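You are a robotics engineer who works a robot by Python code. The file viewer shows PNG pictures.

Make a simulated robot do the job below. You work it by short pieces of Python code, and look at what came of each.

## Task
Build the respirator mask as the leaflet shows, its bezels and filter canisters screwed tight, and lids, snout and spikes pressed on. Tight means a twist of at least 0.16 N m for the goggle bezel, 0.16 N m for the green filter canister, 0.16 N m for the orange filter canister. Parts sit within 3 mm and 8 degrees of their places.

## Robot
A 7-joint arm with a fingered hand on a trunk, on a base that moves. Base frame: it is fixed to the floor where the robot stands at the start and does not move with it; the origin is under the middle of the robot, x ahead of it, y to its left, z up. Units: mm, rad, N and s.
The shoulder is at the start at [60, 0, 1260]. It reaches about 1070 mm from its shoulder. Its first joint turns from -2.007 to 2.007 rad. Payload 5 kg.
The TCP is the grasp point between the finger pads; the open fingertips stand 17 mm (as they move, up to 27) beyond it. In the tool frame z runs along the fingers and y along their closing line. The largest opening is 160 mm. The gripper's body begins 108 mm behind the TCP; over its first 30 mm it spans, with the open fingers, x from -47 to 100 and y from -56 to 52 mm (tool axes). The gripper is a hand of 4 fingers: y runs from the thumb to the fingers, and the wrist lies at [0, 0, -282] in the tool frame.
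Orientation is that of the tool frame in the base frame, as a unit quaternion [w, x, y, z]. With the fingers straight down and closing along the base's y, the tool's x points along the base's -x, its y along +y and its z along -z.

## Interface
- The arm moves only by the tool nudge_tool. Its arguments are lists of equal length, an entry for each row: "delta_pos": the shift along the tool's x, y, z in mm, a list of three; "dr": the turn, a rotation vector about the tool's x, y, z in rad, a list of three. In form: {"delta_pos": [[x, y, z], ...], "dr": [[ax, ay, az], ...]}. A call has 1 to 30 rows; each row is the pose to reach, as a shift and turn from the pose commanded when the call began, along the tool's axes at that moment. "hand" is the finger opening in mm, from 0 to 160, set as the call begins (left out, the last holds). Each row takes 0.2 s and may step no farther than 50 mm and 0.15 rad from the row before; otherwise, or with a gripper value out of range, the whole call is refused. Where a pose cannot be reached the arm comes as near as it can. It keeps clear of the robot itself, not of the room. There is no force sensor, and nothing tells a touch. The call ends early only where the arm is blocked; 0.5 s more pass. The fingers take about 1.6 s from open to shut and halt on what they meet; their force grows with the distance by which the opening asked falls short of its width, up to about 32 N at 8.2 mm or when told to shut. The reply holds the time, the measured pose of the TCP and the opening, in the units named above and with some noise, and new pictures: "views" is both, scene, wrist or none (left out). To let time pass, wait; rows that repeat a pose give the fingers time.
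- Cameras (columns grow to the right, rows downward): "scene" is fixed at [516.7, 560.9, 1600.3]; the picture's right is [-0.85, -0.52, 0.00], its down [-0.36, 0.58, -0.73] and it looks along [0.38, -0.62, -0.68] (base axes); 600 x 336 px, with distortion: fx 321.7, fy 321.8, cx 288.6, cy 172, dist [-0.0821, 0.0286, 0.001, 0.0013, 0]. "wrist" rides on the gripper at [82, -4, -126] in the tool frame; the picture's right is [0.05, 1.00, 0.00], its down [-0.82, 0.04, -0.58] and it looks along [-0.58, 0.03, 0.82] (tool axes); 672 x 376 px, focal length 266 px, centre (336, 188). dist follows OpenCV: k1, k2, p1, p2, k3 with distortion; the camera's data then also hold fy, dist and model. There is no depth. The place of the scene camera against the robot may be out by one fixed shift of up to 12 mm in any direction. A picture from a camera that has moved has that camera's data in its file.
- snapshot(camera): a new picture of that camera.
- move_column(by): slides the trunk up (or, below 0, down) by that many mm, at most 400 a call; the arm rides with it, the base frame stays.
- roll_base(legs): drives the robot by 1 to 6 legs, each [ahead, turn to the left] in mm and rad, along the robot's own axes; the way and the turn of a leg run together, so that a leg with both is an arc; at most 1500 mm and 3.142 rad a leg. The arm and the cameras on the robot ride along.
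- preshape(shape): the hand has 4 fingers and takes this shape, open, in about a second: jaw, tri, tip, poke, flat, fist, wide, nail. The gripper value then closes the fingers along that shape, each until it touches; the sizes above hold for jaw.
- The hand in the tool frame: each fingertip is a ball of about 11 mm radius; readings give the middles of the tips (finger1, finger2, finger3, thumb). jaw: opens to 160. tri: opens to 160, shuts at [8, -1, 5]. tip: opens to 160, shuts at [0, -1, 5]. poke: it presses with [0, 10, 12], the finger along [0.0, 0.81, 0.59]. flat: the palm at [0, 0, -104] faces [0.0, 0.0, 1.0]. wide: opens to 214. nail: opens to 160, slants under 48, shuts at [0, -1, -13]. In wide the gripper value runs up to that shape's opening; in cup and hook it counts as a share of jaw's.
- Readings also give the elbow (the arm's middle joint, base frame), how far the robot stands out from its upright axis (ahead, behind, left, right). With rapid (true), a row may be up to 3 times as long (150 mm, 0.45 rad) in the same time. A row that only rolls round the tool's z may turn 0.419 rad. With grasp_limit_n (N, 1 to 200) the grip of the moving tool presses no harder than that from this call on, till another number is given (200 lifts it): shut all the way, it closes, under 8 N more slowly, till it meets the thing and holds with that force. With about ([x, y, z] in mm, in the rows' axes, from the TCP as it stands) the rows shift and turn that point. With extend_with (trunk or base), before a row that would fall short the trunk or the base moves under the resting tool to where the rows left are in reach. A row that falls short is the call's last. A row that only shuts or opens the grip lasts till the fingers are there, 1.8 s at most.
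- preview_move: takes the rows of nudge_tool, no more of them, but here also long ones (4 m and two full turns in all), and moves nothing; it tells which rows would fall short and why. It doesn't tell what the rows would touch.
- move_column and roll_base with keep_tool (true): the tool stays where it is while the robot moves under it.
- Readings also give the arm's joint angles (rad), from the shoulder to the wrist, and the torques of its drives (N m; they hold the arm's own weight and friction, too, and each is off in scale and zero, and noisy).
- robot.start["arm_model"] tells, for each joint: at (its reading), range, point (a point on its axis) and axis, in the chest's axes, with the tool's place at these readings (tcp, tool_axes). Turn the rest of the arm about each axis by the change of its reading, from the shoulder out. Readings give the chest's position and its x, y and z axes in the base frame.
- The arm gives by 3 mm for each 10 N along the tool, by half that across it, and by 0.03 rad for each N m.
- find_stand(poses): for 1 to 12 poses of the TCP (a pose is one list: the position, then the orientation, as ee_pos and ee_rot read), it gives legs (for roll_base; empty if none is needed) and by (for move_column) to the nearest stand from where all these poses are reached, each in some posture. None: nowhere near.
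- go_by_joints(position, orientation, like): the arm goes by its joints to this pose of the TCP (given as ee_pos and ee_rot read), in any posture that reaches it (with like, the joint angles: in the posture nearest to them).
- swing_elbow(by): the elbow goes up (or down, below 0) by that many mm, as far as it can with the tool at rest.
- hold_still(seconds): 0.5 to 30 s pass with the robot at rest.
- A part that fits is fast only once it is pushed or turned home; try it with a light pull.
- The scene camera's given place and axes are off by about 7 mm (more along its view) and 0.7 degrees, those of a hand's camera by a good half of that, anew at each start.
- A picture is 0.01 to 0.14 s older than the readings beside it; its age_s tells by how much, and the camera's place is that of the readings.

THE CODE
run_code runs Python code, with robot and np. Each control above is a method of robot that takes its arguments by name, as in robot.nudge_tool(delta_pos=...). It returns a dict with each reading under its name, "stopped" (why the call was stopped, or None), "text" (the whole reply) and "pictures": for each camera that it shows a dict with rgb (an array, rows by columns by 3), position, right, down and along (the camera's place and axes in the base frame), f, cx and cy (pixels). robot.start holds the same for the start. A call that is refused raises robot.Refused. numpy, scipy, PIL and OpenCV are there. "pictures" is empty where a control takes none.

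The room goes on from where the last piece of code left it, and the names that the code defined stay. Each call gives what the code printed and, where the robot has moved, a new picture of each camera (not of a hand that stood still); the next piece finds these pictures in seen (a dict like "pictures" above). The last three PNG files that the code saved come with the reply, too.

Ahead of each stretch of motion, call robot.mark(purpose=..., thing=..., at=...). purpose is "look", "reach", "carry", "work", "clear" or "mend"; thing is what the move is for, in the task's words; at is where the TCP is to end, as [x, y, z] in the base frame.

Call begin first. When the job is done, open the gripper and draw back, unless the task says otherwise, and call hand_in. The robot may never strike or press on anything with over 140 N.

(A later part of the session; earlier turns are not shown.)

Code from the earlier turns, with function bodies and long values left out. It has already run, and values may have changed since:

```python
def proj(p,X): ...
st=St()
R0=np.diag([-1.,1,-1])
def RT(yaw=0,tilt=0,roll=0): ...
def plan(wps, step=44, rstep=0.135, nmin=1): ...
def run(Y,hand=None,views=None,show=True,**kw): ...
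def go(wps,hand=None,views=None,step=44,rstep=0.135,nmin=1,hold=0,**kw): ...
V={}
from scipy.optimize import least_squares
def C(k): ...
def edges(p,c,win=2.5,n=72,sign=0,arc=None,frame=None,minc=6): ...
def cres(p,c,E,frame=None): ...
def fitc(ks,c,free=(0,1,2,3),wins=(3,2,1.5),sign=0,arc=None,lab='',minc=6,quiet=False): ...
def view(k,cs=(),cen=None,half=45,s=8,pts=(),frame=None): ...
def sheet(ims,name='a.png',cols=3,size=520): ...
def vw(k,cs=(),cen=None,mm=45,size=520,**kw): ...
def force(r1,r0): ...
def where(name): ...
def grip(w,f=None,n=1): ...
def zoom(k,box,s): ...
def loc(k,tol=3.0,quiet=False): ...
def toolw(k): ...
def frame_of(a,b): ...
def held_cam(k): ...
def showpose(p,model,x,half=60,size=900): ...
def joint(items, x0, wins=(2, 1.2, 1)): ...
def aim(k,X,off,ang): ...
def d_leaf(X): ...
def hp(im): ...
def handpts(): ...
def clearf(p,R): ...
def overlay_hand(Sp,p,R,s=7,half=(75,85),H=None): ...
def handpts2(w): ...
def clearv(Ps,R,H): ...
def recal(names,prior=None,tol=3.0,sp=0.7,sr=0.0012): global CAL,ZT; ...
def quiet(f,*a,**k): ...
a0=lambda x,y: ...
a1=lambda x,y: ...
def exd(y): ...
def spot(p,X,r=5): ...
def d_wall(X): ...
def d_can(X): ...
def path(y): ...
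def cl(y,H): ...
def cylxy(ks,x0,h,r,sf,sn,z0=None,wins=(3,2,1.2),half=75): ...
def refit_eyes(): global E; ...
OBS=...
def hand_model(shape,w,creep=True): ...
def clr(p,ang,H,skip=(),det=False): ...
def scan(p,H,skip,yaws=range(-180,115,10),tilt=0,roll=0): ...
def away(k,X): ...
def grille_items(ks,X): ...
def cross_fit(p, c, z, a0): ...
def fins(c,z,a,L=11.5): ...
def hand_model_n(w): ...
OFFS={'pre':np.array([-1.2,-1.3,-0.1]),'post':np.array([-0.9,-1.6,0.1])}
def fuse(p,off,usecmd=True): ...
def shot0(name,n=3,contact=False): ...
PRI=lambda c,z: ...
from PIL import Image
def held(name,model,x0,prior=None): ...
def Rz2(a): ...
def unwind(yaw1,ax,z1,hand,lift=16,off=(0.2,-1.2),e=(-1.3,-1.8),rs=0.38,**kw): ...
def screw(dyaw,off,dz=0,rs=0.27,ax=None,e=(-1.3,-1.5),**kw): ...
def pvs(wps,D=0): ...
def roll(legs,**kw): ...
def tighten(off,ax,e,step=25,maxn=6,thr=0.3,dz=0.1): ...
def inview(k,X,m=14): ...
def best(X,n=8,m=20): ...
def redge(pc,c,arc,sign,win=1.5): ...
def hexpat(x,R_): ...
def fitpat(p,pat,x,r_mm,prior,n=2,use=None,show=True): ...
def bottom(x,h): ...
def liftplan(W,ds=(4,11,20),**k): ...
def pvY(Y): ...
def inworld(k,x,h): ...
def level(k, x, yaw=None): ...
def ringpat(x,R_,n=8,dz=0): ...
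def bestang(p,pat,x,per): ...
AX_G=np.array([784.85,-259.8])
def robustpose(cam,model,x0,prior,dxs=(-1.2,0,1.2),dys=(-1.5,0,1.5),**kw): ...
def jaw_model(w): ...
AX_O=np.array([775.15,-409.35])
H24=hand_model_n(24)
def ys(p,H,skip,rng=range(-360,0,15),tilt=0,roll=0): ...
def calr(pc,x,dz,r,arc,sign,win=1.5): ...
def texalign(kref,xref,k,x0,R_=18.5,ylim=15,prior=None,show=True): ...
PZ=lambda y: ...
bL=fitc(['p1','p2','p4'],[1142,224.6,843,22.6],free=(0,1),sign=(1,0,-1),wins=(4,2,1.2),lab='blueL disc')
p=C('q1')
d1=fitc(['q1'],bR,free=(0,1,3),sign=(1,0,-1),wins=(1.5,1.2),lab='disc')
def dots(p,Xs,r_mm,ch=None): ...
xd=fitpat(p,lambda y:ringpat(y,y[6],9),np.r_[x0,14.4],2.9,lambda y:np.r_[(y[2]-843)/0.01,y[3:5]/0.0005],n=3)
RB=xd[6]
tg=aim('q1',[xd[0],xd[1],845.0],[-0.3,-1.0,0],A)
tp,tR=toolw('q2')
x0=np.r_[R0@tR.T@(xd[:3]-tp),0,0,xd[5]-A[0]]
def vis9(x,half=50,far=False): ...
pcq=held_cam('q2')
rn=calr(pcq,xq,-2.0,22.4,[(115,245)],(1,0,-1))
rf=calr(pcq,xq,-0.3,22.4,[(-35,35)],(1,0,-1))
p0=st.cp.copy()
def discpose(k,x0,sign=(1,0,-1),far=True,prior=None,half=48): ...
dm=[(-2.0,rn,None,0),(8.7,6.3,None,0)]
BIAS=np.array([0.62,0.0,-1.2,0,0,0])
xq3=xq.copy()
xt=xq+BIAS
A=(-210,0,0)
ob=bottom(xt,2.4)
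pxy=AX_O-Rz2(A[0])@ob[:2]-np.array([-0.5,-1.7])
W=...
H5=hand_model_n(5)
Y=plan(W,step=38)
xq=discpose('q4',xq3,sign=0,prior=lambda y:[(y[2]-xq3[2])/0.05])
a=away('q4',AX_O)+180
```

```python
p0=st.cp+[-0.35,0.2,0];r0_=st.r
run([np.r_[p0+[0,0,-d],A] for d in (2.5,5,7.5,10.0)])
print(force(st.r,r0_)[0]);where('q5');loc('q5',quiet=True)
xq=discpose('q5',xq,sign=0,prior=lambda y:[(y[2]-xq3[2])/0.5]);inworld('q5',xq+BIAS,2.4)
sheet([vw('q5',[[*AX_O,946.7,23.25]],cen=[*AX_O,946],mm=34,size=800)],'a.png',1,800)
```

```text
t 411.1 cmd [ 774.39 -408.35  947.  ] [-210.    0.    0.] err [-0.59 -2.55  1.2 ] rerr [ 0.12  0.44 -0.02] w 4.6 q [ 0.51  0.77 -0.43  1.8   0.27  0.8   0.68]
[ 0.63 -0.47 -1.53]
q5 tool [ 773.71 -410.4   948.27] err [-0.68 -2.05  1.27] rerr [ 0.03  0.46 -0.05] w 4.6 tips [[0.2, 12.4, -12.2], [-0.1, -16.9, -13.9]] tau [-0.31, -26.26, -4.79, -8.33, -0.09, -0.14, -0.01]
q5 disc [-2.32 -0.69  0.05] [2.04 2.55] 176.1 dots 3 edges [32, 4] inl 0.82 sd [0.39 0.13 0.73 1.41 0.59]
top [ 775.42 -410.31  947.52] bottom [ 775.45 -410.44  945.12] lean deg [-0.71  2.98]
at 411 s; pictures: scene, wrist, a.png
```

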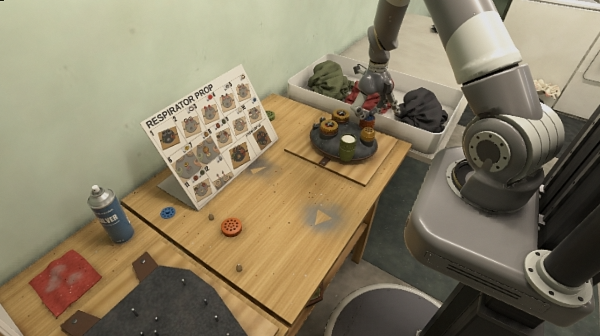

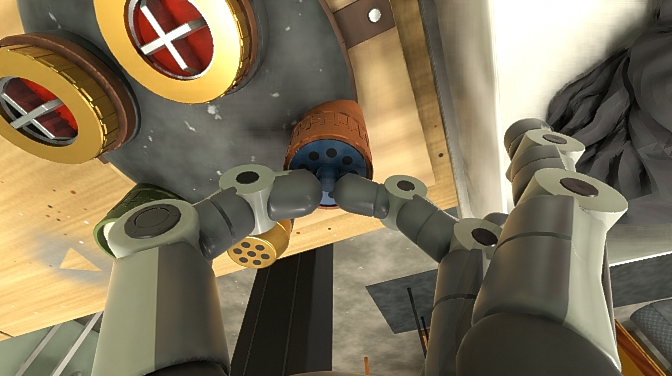

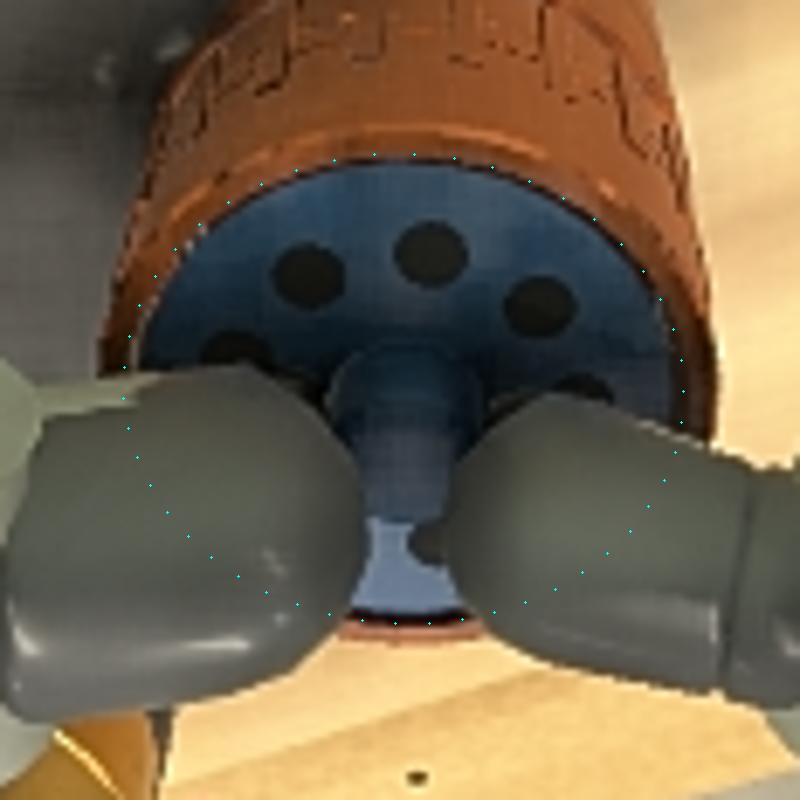

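```python
robot.mark(purpose='clear',thing='blue disc',at=[774,-408,977])
p0=st.cp.copy()
run([np.r_[p0+[0,0,d],A] for d in (0,0,3,14,30)],hand=24,grasp_limit_n=200)
where('q6');loc('q6',quiet=True)
p=C('q6');x0=np.r_[AX_O,944,0,0,xq[5]+A[0]]
xr=fitpat(p,lambda y:ringpat(y,RB,9),x0,2.9,lambda y:y[3:5]/0.2,n=3)
sheet([vw('q6',[[*AX_O,946.7,23.25]],cen=[*AX_O,946],mm=34,size=700)],'a.png',1,700)
OBS.pop('blueR',None);OBS.pop('blueR_k',None);OBS['canO_k']=(*AX_O,7,953)
AL=(-82,6,3)
print(clr((*bL[:2],846),AL,H24,skip=('blueL',),det=30))
for zz in (860,880,900,930,960): print(zz,clr((*bL[:2],zz),AL,H24,skip=('blueL',),det=30))
for dx in (20,40,60,100): print(dx,clr((bL[0]-dx,bL[1]+4,890),AL,H24,skip=('blueL',),det=30))
```

```text
t 413.5 cmd [ 774.39 -408.35  977.  ] [-210.    0.    0.] err [-0.89 -1.95  2.4 ] rerr [ 0.12  0.44 -0.02] w 24.5 q [ 0.48  0.71 -0.46  1.81  0.22  0.85  0.68]
q6 tool [ 773.41 -409.56  978.57] err [-0.98 -1.21  1.57] rerr [ 0.01  0.43 -0.04] w 24.5 tips [[-0.3, 22.6, -12.0], [0.4, -24.2, -14.3]] tau [-0.11, -25.19, -4.88, -8.86, -0.23, 0.01, -0.04]
pat [ 775.2  -408.75  945.41] [-0.04 -0.21] [-36.55] n 9 rms px 0.042 sd [0.14 0.09 0.32 0.32 0.32]
{'palm-leaf': 18.2, 'cam-can': 28.9}
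860 {'palm-leaf': 19.3, 'cam-can': 28.9}
880 {'palm-leaf': 21.1, 'cam-can': 29.2}
900 {'f3-leaf': 28.6, 'palm-leaf': 23.2}
930 {'f3-leaf': 29.0, 'palm-leaf': 26.6}
960 {'f3-leaf': 29.7}
20 {'f1-can': 27.7, 'palm-leaf': 29.1}
40 {'f1-can': 27.7}
60 {'f1-can': 29.0}
100 {}
at 413 s; pictures: scene, wrist, a.png
```

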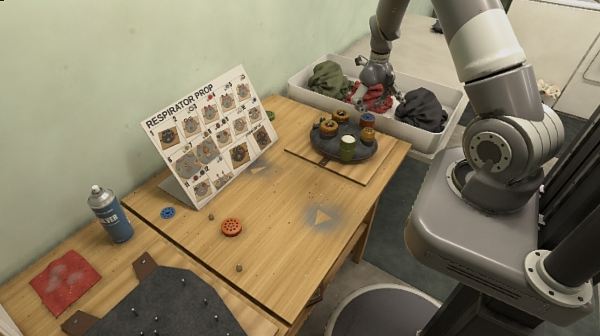

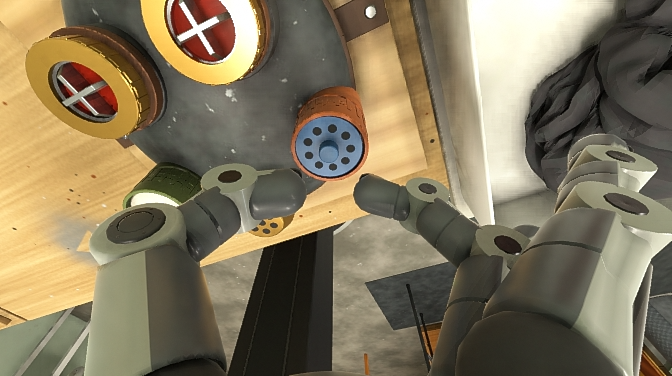

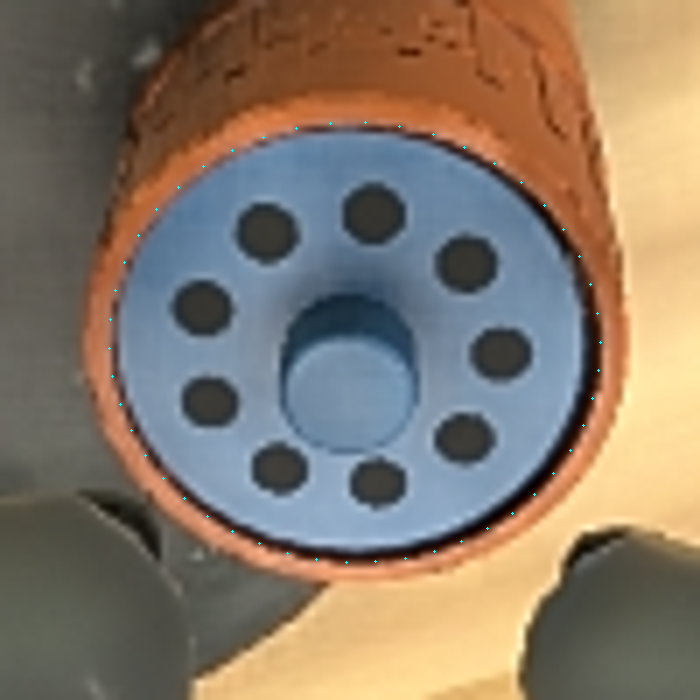

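```python
W=[((795,-280,995),(-188,0,0)),((860,60,975),(-125,2,1)),((945,222,925),(-92,5,3)),((bL[0]-100,bL[1]+4,888),AL)]
Y=plan(W);print(sorted((clr(y[:3],y[3:],H24) for y in Y))[:3]);ok=pvY(Y)
if ok and min(clr(y[:3],y[3:],H24)[0] for y in Y)>15:
    robot.mark(purpose='reach',thing='second blue disc',at=[1144,223,846])
    run(Y,hand=24)
    where('r0');loc('r0')
    d1=fitc(['r0'],bL,free=(0,1),sign=(1,0,-1),wins=(2,1.2),lab='disc')
    Image.fromarray(zoom('r0',(0,0,672,376),2)).save('a.png')
```

```text
[(25.7, 'f3-leaf'), (28.5, 'f2-canO_k'), (31.1, 'f3-leaf')]
20 every row is in reach
t 417.9 cmd [1044.22  227.33  888.  ] [-82.   6.   3.] err [-1.32 -1.63 -0.4 ] rerr [-0.09  0.33  0.11] w 24.5 q [-0.38  1.05  0.02  1.3  -0.42  0.91  0.14]
r0 tool [1043.26  225.45  887.7 ] err [-0.96 -1.88 -0.3 ] rerr [-0.13  0.33  0.08] w 24.5 tips [[-0.3, 22.6, -12.0], [0.4, -24.2, -14.3]] tau [-0.87, -32.96, -1.15, -10.13, -0.17, -0.07, 0.0]
loc r0 25 [-0.02  0.11  0.05] [0.22 0.13 0.08] med 0.24
disc [1144.02  223.39  843.     22.6 ] n [72] inl 0.96 med 0.26
at 418 s; pictures: scene, wrist, a.png
```

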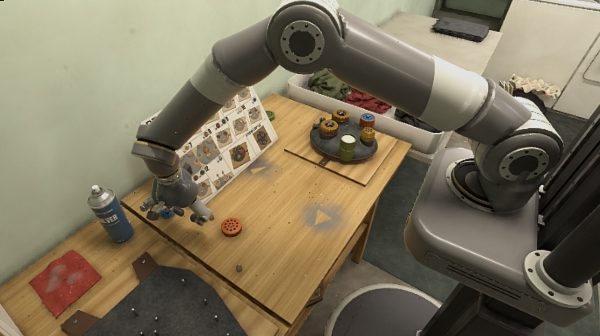

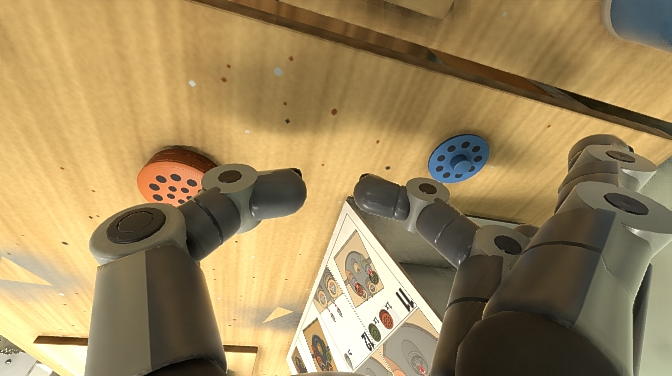

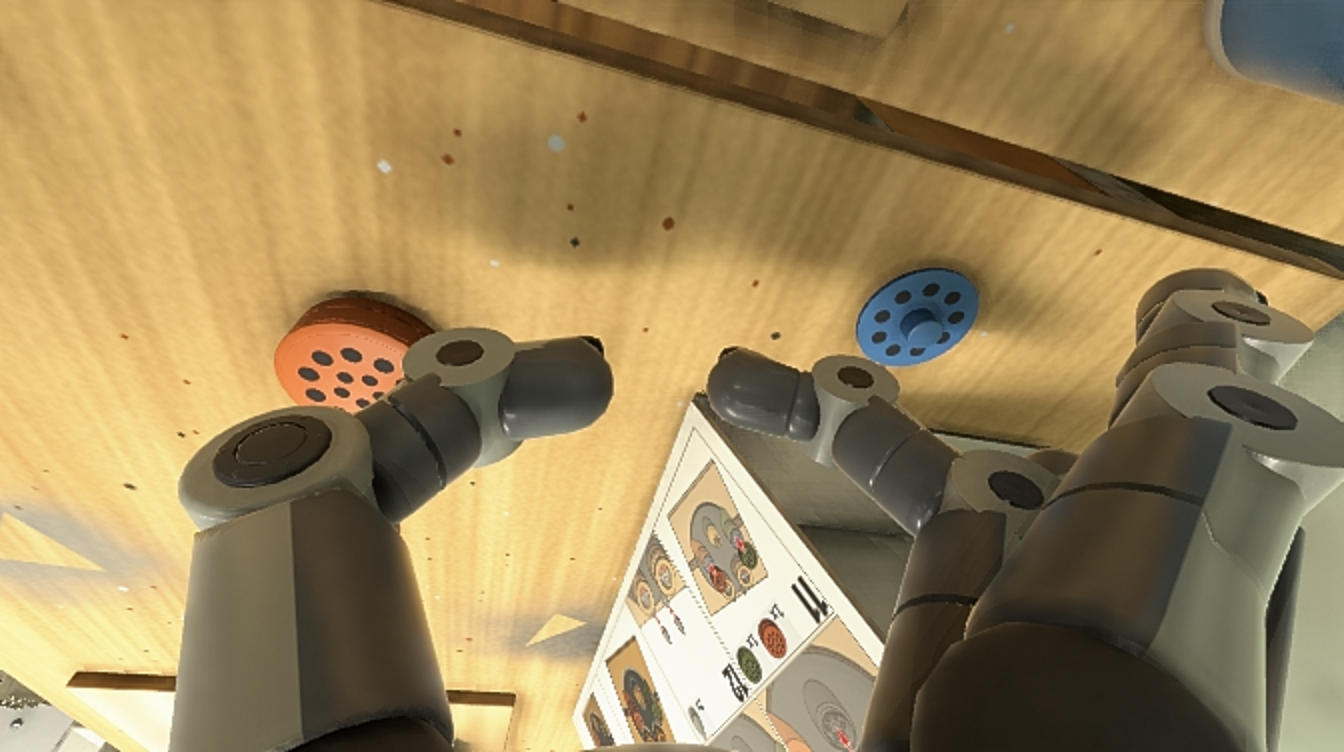

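```python
roll([[100,0]])
OFFS['post']=np.array([-1.2,-1.6,0.2])
where('r1');loc('r1')
p=C('r1');x0=np.r_[d1[:2],843,0,0,0];x0[5]=bestang(p,lambda y:ringpat(y,RB,9),x0,40)
xd=fitpat(p,lambda y:ringpat(y,RB,9),x0,2.9,lambda y:np.r_[(y[2]-843)/0.01,y[3:5]/0.0005],n=3)
AL=(st.ang[0],6,3)
kt=np.r_[xd[:2],851.7];tg=aim('r1',kt,[-0.3,-1.5,6.7],AL);print(tg);pvY(np.array([np.r_[tg,AL]]))
```

```text
t 419.5 p [1144.3  224.5  887. ] rot [0.055, 0.654, 0.754, -0.016] w 24.5 stop None q [-0.38  1.05  0.02  1.31 -0.42  0.9   0.14]
chest [ 355.6   -0.7 1258.8] [ 454.3    0.5 1259.6] dyaw -0.017188613017978818 cmd [1142.99  228.32  888.  ] [-82.02   6.     3.  ] err [ 1.31 -3.82 -1.  ]
r1 tool [1143.01  225.31  887.74] err [ 0.02 -3.01 -0.26] rerr [-0.03  0.2   0.02] w 24.5 tips [[-0.3, 22.6, -12.0], [0.4, -24.2, -14.3]] tau [-0.51, -32.9, -0.84, -9.8, -0.23, -0.22, 0.06]
loc r1 21 [-0.06  0.01  0.05] [-0.15 -0.41  0.35] med 0.39
pat [1144.19  223.    843.  ] [-0. -0.] [19.29] n 9 rms px 0.102 sd [0.02 0.03 0.01 0.03 0.03]
[1146.2   225.78  844.96]
1 every row is in reach
at 419 s; pictures: scene, wrist
```

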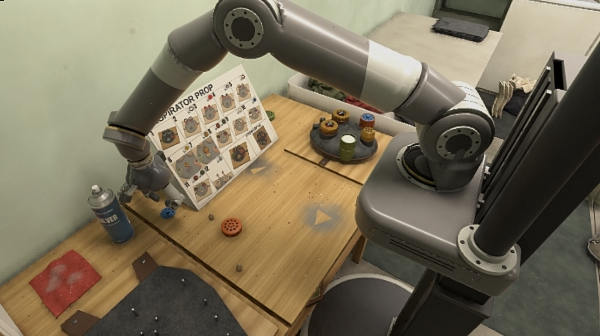

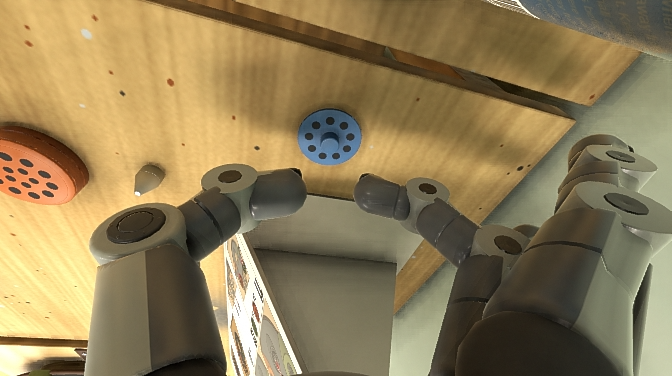

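```python
A=AL;tg=aim('r1',np.r_[xd[:2],848.6],[-0.3,-1.5,3.6],A);print(tg)
run(np.array([np.r_[tg+[0,0,d],A] for d in (33,18,6,0)]))
where('r2');loc('r2');tp,tR=toolw('r2');Rw=tR@R0
p=C('r2');a=(xd[5]-A[0]+40*np.arange(9))%360
xd2=fitpat(p,lambda y:ringpat(y,RB,9),xd,2.9,lambda y:np.r_[(y[2]-843)/0.01,y[3:5]/0.0005],n=3,use=(abs(a-180)<48)|(abs(a-180)>150))
print('knob axis in hand',Rw.T@(np.r_[xd2[:2],848.6]-tp))
Image.fromarray(zoom('r2',(250,110,410,240),7)).save('a.png')
```

```text
[1146.    226.09  844.94]
t 420.6 cmd [1146.    226.09  844.94] [-82.02   6.     3.  ] err [ 0.7  -3.79 -1.24] rerr [-0.16  0.23 -0.03] w 24.5 q [-0.38  1.13  0.01  1.26 -0.41  0.85  0.16]
r2 tool [1145.8   222.99  844.8 ] err [-0.2  -3.1  -0.14] rerr [-0.09  0.2   0.08] w 24.5 tips [[-0.3, 22.6, -12.0], [0.4, -24.2, -14.3]] tau [-0.59, -33.77, -0.89, -9.6, -0.15, -0.19, 0.04]
loc r2 12 [-0.03  0.02 -0.05] [ 0.38 -0.36  0.34] med 0.44
pat [1144.42  222.77  843.  ] [-0. -0.] [19.29] n 5 rms px 0.126 sd [0.05 0.03 0.01 0.03 0.03]
knob axis in hand [-0.08 -1.44  3.52]
at 421 s; pictures: scene, wrist, a.png
```

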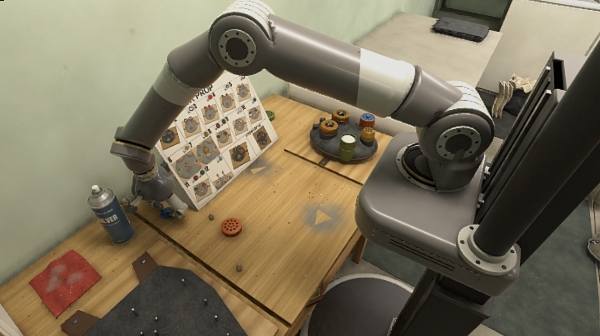

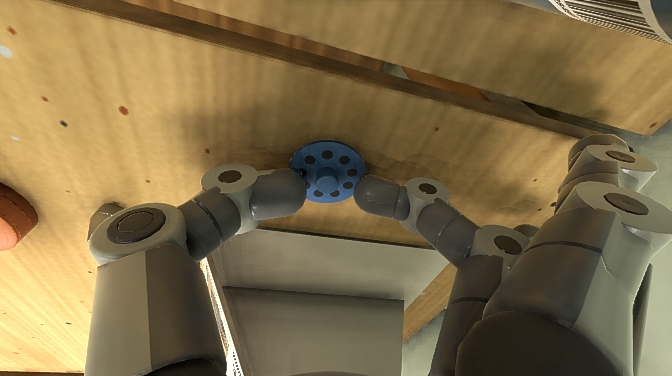

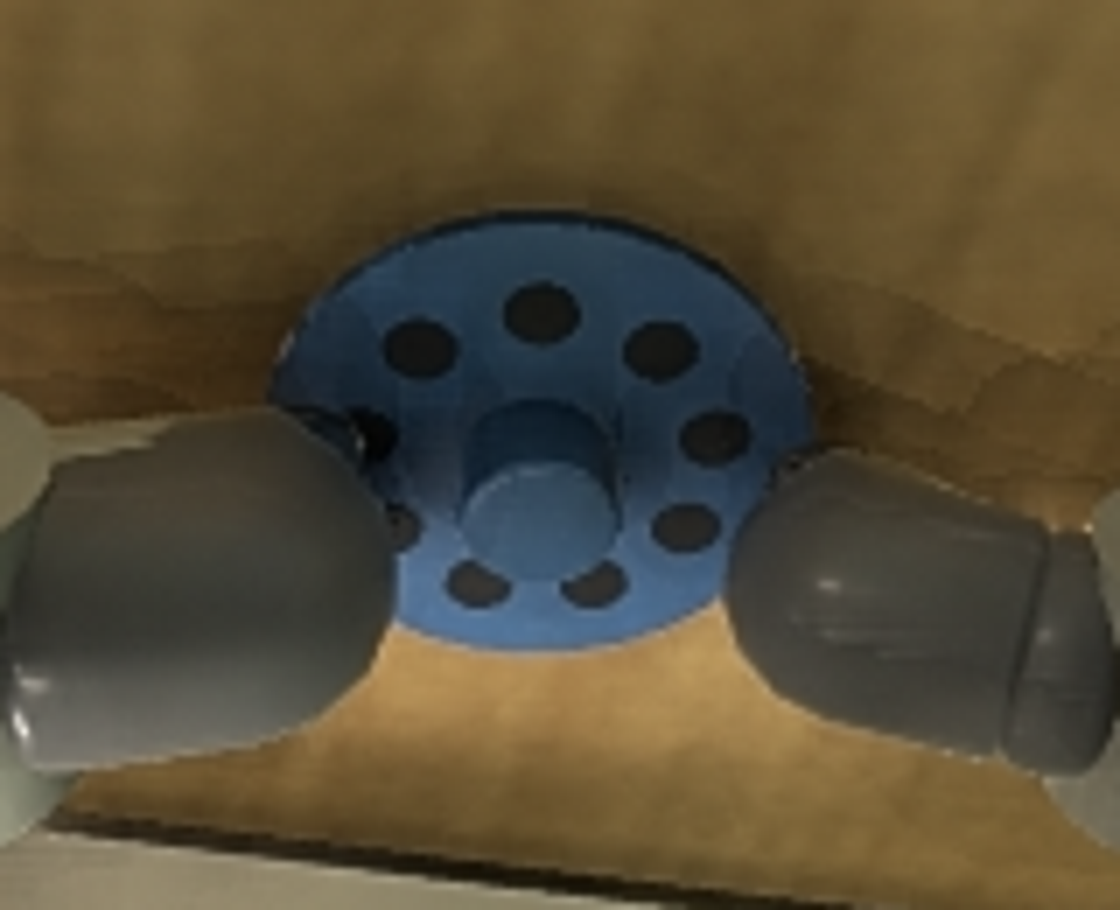

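```python
n_=Rw.T@[0,0,1.];x0=np.r_[Rw.T@(np.r_[xd2[:2],843]-tp),-n_[1],n_[0],xd2[5]-A[0]];print(x0[:3],np.degrees(x0[3:5]),x0[5])
xe=discpose('r2',x0);BIAS2=np.r_[x0[:3]-xe[:3],0,0,0];print(BIAS2)
grip(0,5,n=2);print(st.r['fingertips'])
assert 1<st.w<14
robot.mark(purpose='carry',thing='second blue disc',at=[785,-260,948])
p0=st.cp.copy()
run([np.r_[p0+[0,0,d],A] for d in (4,12,20,30,42)])
where('r3');print(st.r['fingertips'])
xq=discpose('r3',xe+[0,0.3,-1.8,0,0,0])
sheet([np.clip(showpose(held_cam('r3'),dm,xq,half=52,size=900)*1.4,0,255).astype(np.uint8)],'a.png',1,900)
```

```text
[-0.67 -1.71 -2.04] [-2.76  6.08] 101.30536140215597
r2 disc [-1.45 -1.71 -0.88] [-1.65  6.28] 101.1 dots 3 edges [34, 4] inl 0.96 sd [0.2  0.11 0.35 0.91 0.31]
[ 0.78  0.   -1.16  0.    0.    0.  ]
grip t 422.5 w 4.5 tips [[0.2, 12.3, -11.3], [-0.2, -16.9, -14.4]]
[[30.4, 107.8, -2.8], [0.2, 12.3, -11.3], [-30.5, 106.5, -1.7], [-0.2, -16.9, -14.4]]
t 424.2 cmd [1146.    226.09  886.94] [-82.02   6.     3.  ] err [ 1.2  -3.99 -0.54] rerr [ 0.    0.24 -0.03] w 4.4 q [-0.38  1.05  0.01  1.3  -0.42  0.9   0.13]
r3 tool [1146.28  223.04  886.61] err [ 0.27 -3.05 -0.33] rerr [-0.07  0.14  0.04] w 4.4 tips [[0.0, 10.7, -11.3], [-0.2, -16.9, -14.4]] tau [-0.32, -33.25, -0.86, -10.33, -0.28, -0.03, -0.03]
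[[29.3, 101.4, 1.6], [0.0, 10.7, -11.3], [-30.7, 100.0, 1.9], [-0.2, -16.9, -14.4]]
r3 disc [-1.62 -1.91 -1.85] [-3.51  5.93] 98.6 dots 3 edges [34, 4] inl 0.91 sd [0.26 0.1  0.48 0.95 0.39]
at 424 s; pictures: scene, wrist, a.png
```

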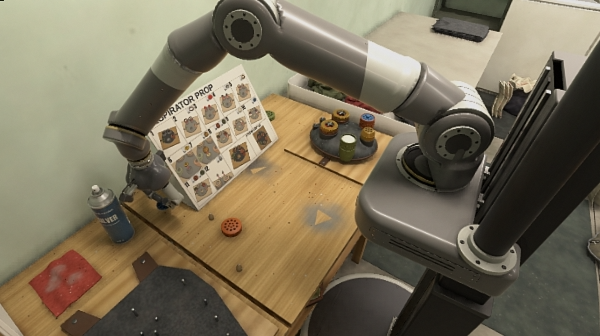

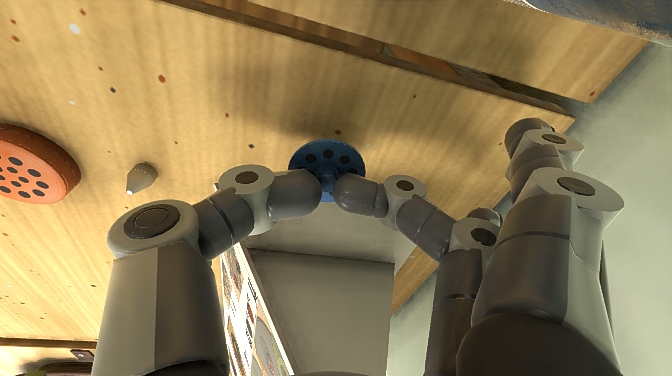

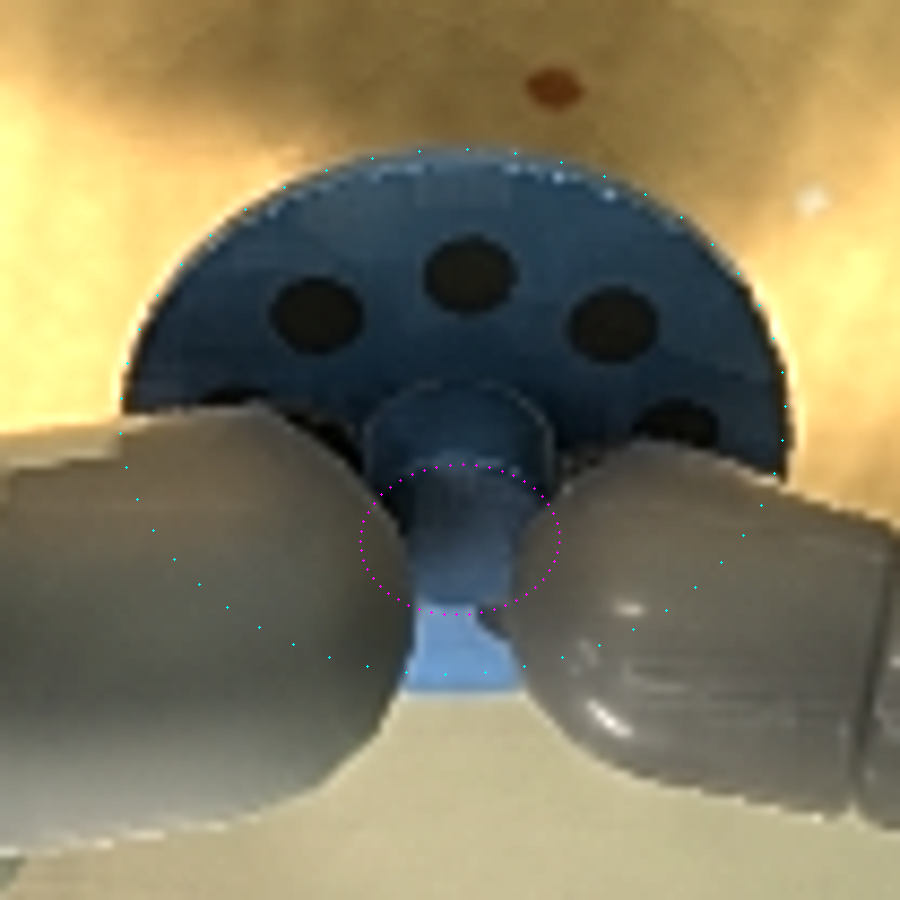

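```python
import inspect
for k_ in ['blueL','blueL_k']: OBS.pop(k_,None)
H0=hand_model_n(4)
print(H0.keys())
print(xq,BIAS2)
W=[((1146,226.1,905),(-82.02,6,3)),((1100,226,918),(-86,6,3)),((945,222,935),(-92,6,3)),((870,60,980),(-80,6,3)),((805,-180,982),(-64,6,3)),((786,-257,966),(-62,6,3))]
Y=plan(W)
for y in Y: print(y.round(1),clr(y[:3],y[3:],H0))
pvY(Y)
s_=robot.snapshot(camera='scene');Image.fromarray(s_['pictures']['scene']['rgb']).resize((1500,840),Image.BICUBIC).save('a.png')
Image.fromarray(V['r3']['rgb']).resize((1344,752),Image.BICUBIC).save('b.png')
```

```text
dict_keys(['f1', 'f3', 'f2', 'th', 'palm', 'cam', 'wrist'])
[-1.62 -1.91 -1.85 -0.06  0.1  98.62] [ 0.78  0.   -1.16  0.    0.    0.  ]
[1144.   226.1  908.1  -82.2    6.     3. ] (26.4, 'palm-leaf')
[1101.6  226.   917.7  -85.9    6.     3. ] (28.2, 'f3-leaf')
[1058.3  225.7  923.3  -88.2    6.     3. ] (23.5, 'f3-leaf')
[1014.7  224.9  926.9  -90.1    6.     3. ] (15.6, 'f3-leaf')
[971.2 223.5 930.7 -91.6   6.    3. ] (30.4, 'f3-leaf')
[930.6 215.  940.3 -91.5   6.    3. ] (64.6, 'f3-leaf')
[908.9 180.1 954.4 -88.9   6.    3. ] (84.5, 'f1-spikeA')
[894.6 140.6 966.3 -85.9   6.    3. ] (92.3, 'f1-spikeA')
[882.4  99.6 975.6 -82.9   6.    3. ] (107.4, 'f1-spikeA')
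[869.4  58.2 980.  -79.9   6.    3. ] (119.8, 'f1-lidO')
[855.9  16.6 980.7 -76.8   6.    3. ] (133.2, 'f1-lidO')
[843.9 -25.5 981.2 -73.5   6.    3. ] (149.3, 'f3-leaf')
[832.8 -67.8 981.6 -70.4   6.    3. ] (149.2, 'th-canG')
[ 822.3 -110.2  981.8  -67.5    6.     3. ] (108.2, 'th-canG')
[ 811.9 -152.7  982.   -65.1    6.     3. ] (71.6, 'th-canG')
[ 801.2 -195.   981.   -63.5    6.     3. ] (45.3, 'th-canG')
[ 791.  -236.5  971.7  -62.4    6.     3. ] (25.4, 'th-canG')
[ 786. -257.  966.  -62.    6.    3.] (19.7, 'th-canG')
18 every row is in reach
at 424 s; pictures: scene, wrist, a.png, b.png
```

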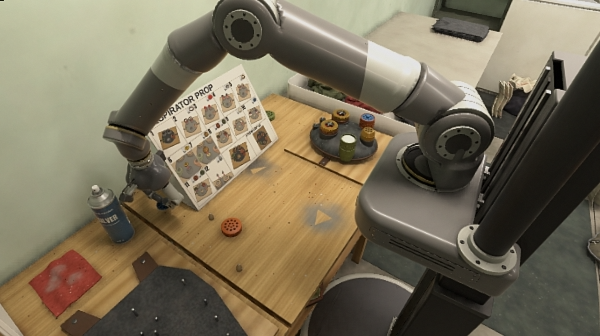

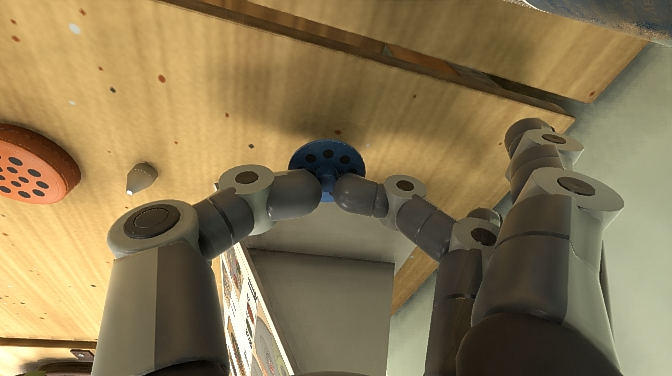

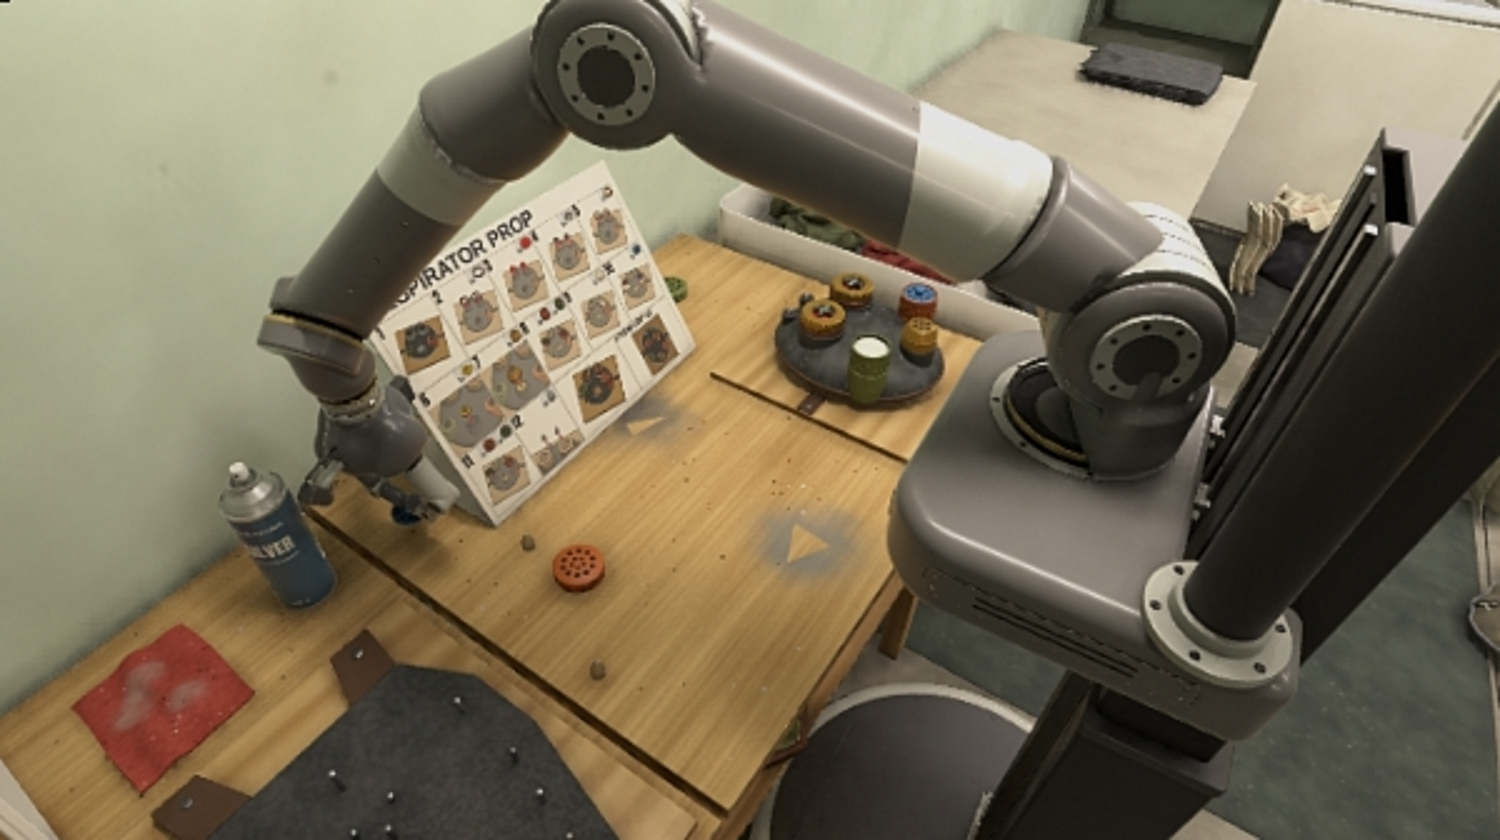

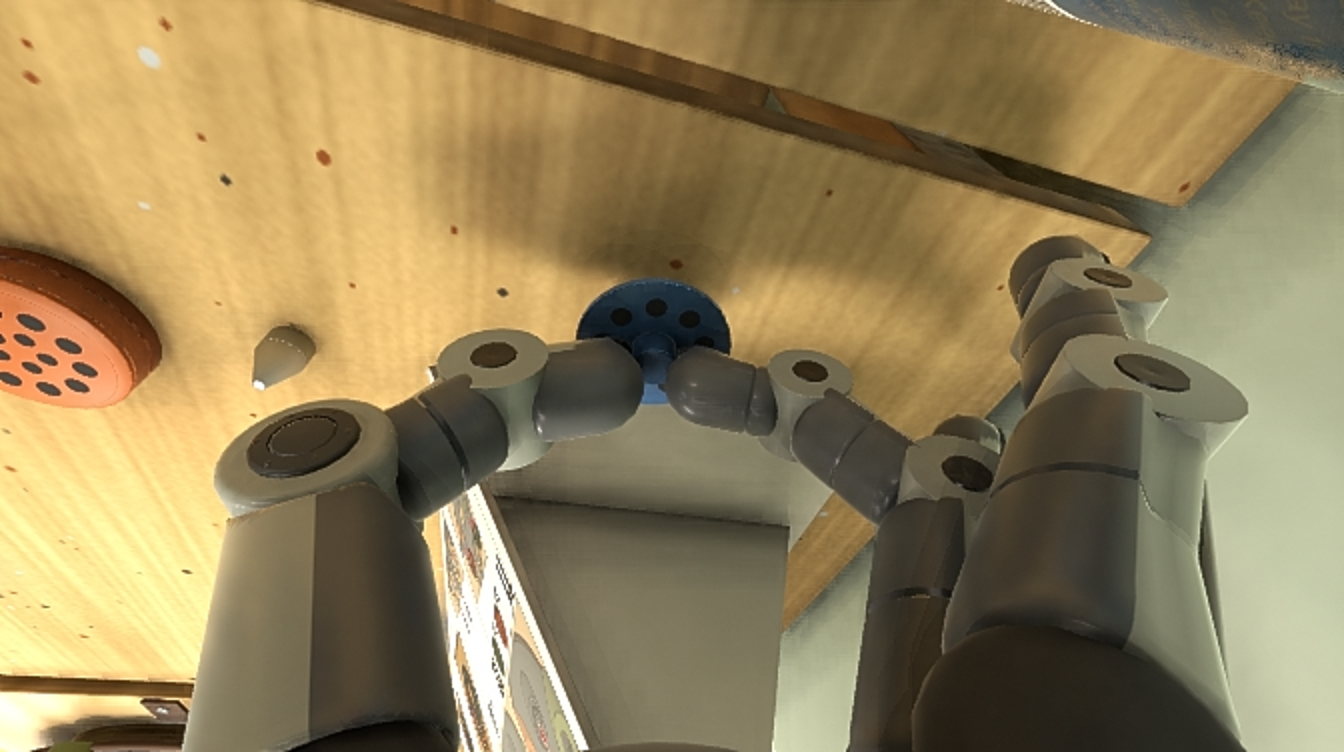

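```python
xd=xq+BIAS2
ang=(-62,6,3)
off=RT(*ang)@R0@xd[:3]
tgt=np.array([784.85,-259.8,0])-off-np.array([0,-3,0]);tgt[2]=959
print(tgt)
W=[((1142,227,905),(-82.5,6,3)),((1100,230,918),(-85,6,3)),((955,232,935),(-88,6,3)),((870,60,980),(-79,6,3)),((803,-195,982),(-64,6,3)),(tgt+[0,0,9],ang),(tgt,ang)]
Y=plan(W)
print(min(clr(y[:3],y[3:],H0) for y in Y[:-2]),clr(Y[-1,:3],Y[-1,3:],H0,skip=('canG',)))
if pvY(Y):
    robot.mark(purpose='carry',thing='second blue disc',at=[float(tgt[0]),float(tgt[1]),947.5])
    run(Y)
    where('r4');loc('r4')
    xq4=discpose('r4',xq,sign=0,prior=lambda y:np.array([(y[2]-xq[2])/0.15]))
    inworld('r4',(xq4+BIAS2)[:5],2.5)
    sheet([vw('r4',[np.array([784.85,-259.8,946.7,25.6]),np.array([784.85,-259.8,946.7,23.25])],size=900)],cols=1,size=900)
```

```text
[ 786.63 -256.43  959.  ]
(27.2, 'f3-leaf') (31.9, 'f3-neckL')
19 every row is in reach
t 428.4 cmd [ 786.63 -256.43  959.  ] [-62.   6.   3.] err [-0.23 -5.07  1.4 ] rerr [0.03 0.16 0.13] w 3.3 q [ 0.93  0.4   0.17  2.43 -0.3   0.24 -1.11]
r4 tool [ 786.06 -259.92  959.81] err [-0.57 -3.49  0.81] rerr [0.11 0.19 0.05] w 3.3 tips [[0.0, 10.7, -11.3], [0.2, -17.0, -12.3]] tau [-0.46, -17.65, -0.32, -5.49, -0.12, -0.26, 0.02]
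loc r4 4 [-0.03 -0.02  0.  ] [ 0.45 -0.52  0.13] med 0.13
r4 disc [-2.08 -1.59 -1.85] [1.76 5.58] 98.4 dots 3 edges [32, 4] inl 0.87 sd [0.06 0.12 0.04 1.13 0.3 ]
top [ 784.83 -260.31  956.8 ] bottom [ 785.01 -260.22  954.31] lean deg [-4.2  -1.95]
at 428 s; pictures: scene, wrist, a.png
```

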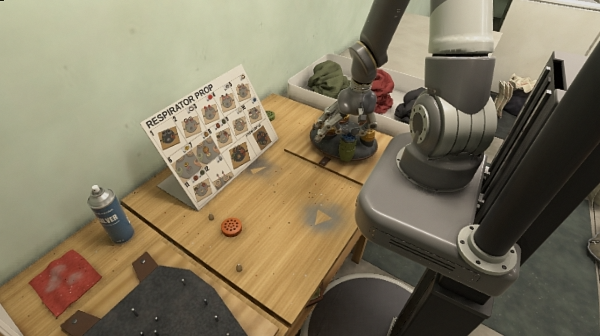

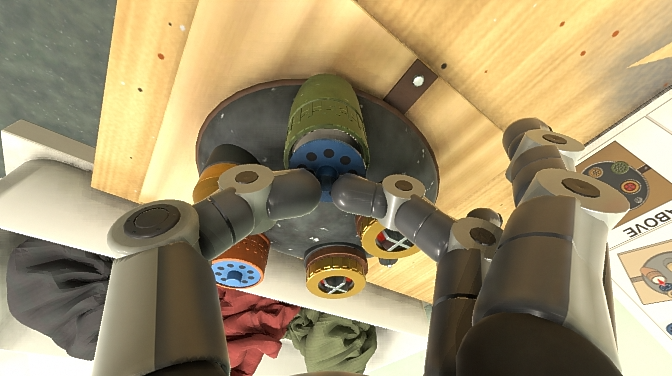

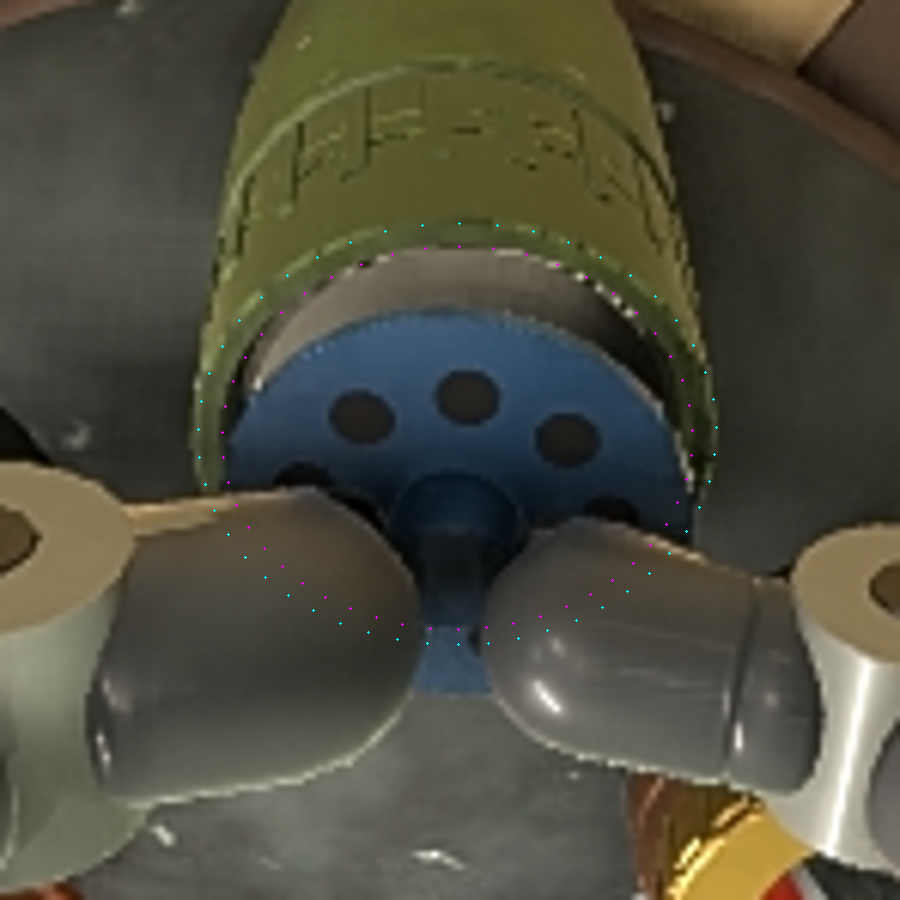

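```python
rim=joint([('r4',lambda y:np.r_[y[0],y[1],946.7,23.25],[(away('r4',AX_G)+180-75,away('r4',AX_G)+180+75)],0),('r4',lambda y:np.r_[y[0],y[1],946.7,25.6],[(away('r4',AX_G)+180-100,away('r4',AX_G)+180-70),(away('r4',AX_G)+180+70,away('r4',AX_G)+180+100)],0)],[784.85,-259.8])
ims=[]
for k,x in(('r3',xq),('r4',xq4)):
    pc=held_cam(k);F=frame_of(x[3],x[4])
    ims.append(view(pc,[np.r_[x[:3]-F[:,2]*2,rn]],x[:3],50,7,pts=ringpat(x,RB,9),frame=F))
    print(dots(pc,ringpat(x,RB,9),2.9).round(2).tolist())
sheet(ims,cols=2,size=700)
for sg in (0,(1,0,-1)):
  for hf in (48,90):
    x=discpose('r4',xq,sign=sg,prior=lambda y:np.array([(y[2]-xq[2])/0.15]),half=hf)
```

```text
[ 784.38 -260.06] inl 0.53 [26, 10]
[[351.73, 170.6], [344.5, 159.58], [327.78, 153.99], [310.13, 158.22], [302.13, 166.8], [nan, 183.18], [317.48, 193.06], [334.97, 188.59], [nan, 184.28]]
[[352.97, 171.54], [344.73, 161.58], [328.37, 153.32], [311.01, 158.24], [303.61, 166.42], [nan, 181.31], [318.07, 191.35], [328.99, 185.68], [nan, 184.97]]
r4 disc [-2.08 -1.59 -1.85] [1.76 5.58] 98.4 dots 3 edges [32, 4] inl 0.87 sd [0.06 0.12 0.04 1.13 0.3 ]
r4 disc [-2.1  -1.52 -1.85] [2.3  5.62] 98.6 dots 5 edges [32, 4] inl 0.78 sd [0.06 0.1  0.04 1.02 0.3 ]
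r4 disc [-1.59 -1.88 -1.86] [4.6  6.29] 97.0 dots 3 edges [34, 4] inl 0.89 sd [0.06 0.14 0.05 1.19 0.31]
r4 disc [-1.6  -1.84 -1.86] [3.9  6.47] 103.8 dots 5 edges [34, 4] inl 0.76 sd [0.06 0.13 0.05 1.21 0.28]
at 428 s; pictures: a.png
```

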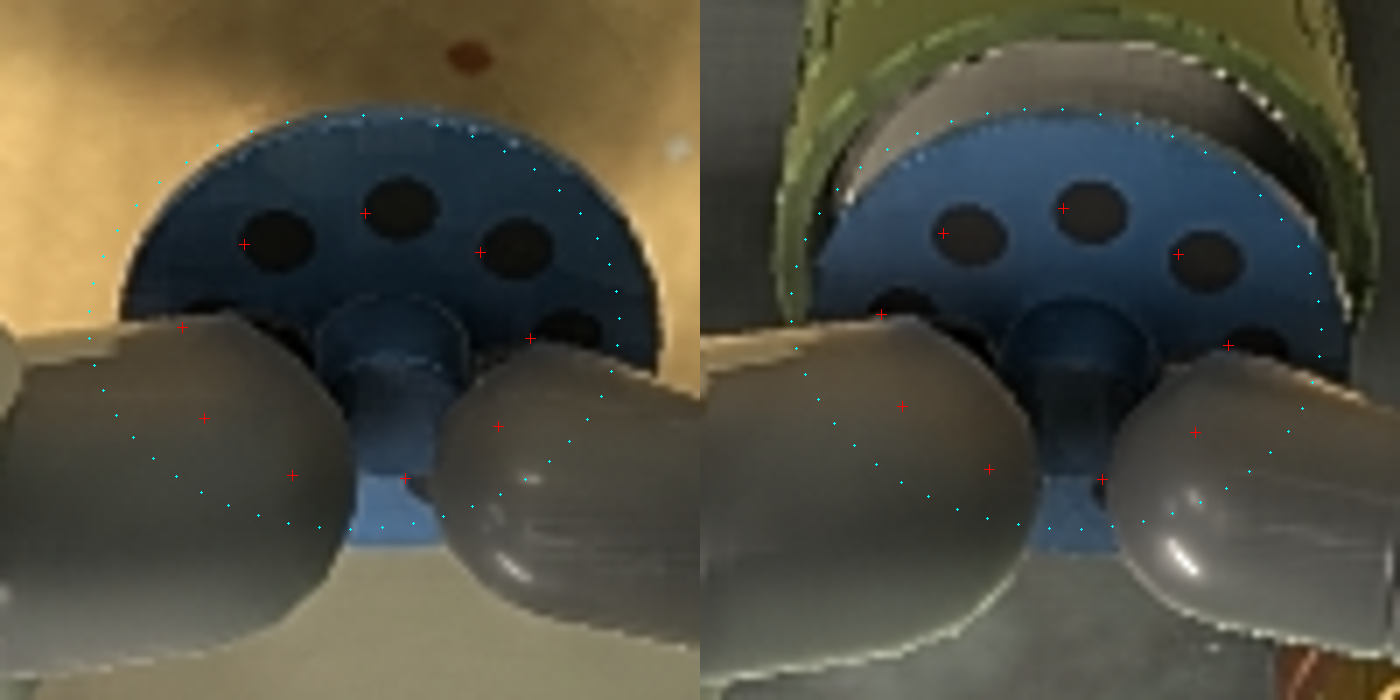

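```python
xd=(xq4+BIAS2)[:5].copy();xd[1]=-1.7;xd[3]=np.radians(2.2);xd[4]=np.radians(5.8)
ang=level('r4',xd);print(ang)
cen=np.array([784.6,-259.95])
p1=aim('r4',[*cen,948.3],bottom(xd,2.5),ang);print(p1,clr(p1-[0,3,6],ang,H0,skip=('canG',),det=25))
go([(p1,ang)],nmin=2)
where('r5');loc('r5')
xq5=discpose('r5',xq4,sign=0,prior=lambda y:np.array([(y[2]-xq[2])/0.15]))
inworld('r5',(xq5+BIAS2)[:5],2.5)
aw=away('r5',AX_G)+180
rim=joint([('r5',lambda y:np.r_[y[0],y[1],946.7,25.6],[(aw-100,aw+100)],0)],cen)
sheet([vw('r5',[np.array([*cen,946.7,25.6]),np.array([*cen,946.7,23.25])],size=900)],cols=1,size=900)
```

```text
(np.float64(-62.0), np.float64(5.950755994906769), np.float64(-2.0965503523828937))
[ 786.74 -255.91  952.85] {'f3-neckL': 23.4, 'f3-ringL': 23.5, 'f2-studG_k': 22.9, 'th-studG_k': 24.8}
t 429.3 cmd [ 786.74 -255.91  952.85] [-62.     5.95  -2.1 ] err [ 0.56 -4.09  1.85] rerr [-0.15  0.1  -0.12] w 3.3 q [ 0.7   0.42 -0.01  2.41 -0.38  0.28 -0.96]
r5 tool [ 786.51 -259.19  954.18] err [-0.23 -3.28  1.33] rerr [-0.18 -0.02 -0.09] w 3.3 tips [[0.0, 10.7, -11.3], [0.2, -17.0, -12.3]] tau [-1.05, -17.43, -1.13, -5.82, -0.15, -0.05, 0.01]
loc r5 5 [-0.01  0.   -0.04] [ 0.16 -0.96  0.11] med 0.19
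r5 disc [-2.1  -1.77 -1.85] [0.83 5.54] 97.5 dots 3 edges [24, 4] inl 0.86 sd [0.06 0.14 0.04 1.33 0.33]
top [ 784.47 -260.19  951.24] bottom [ 784.43 -260.24  948.74] lean deg [0.9  1.14]
[ 784.35 -259.17] inl 0.81 [32]
at 429 s; pictures: scene, wrist, a.png
```

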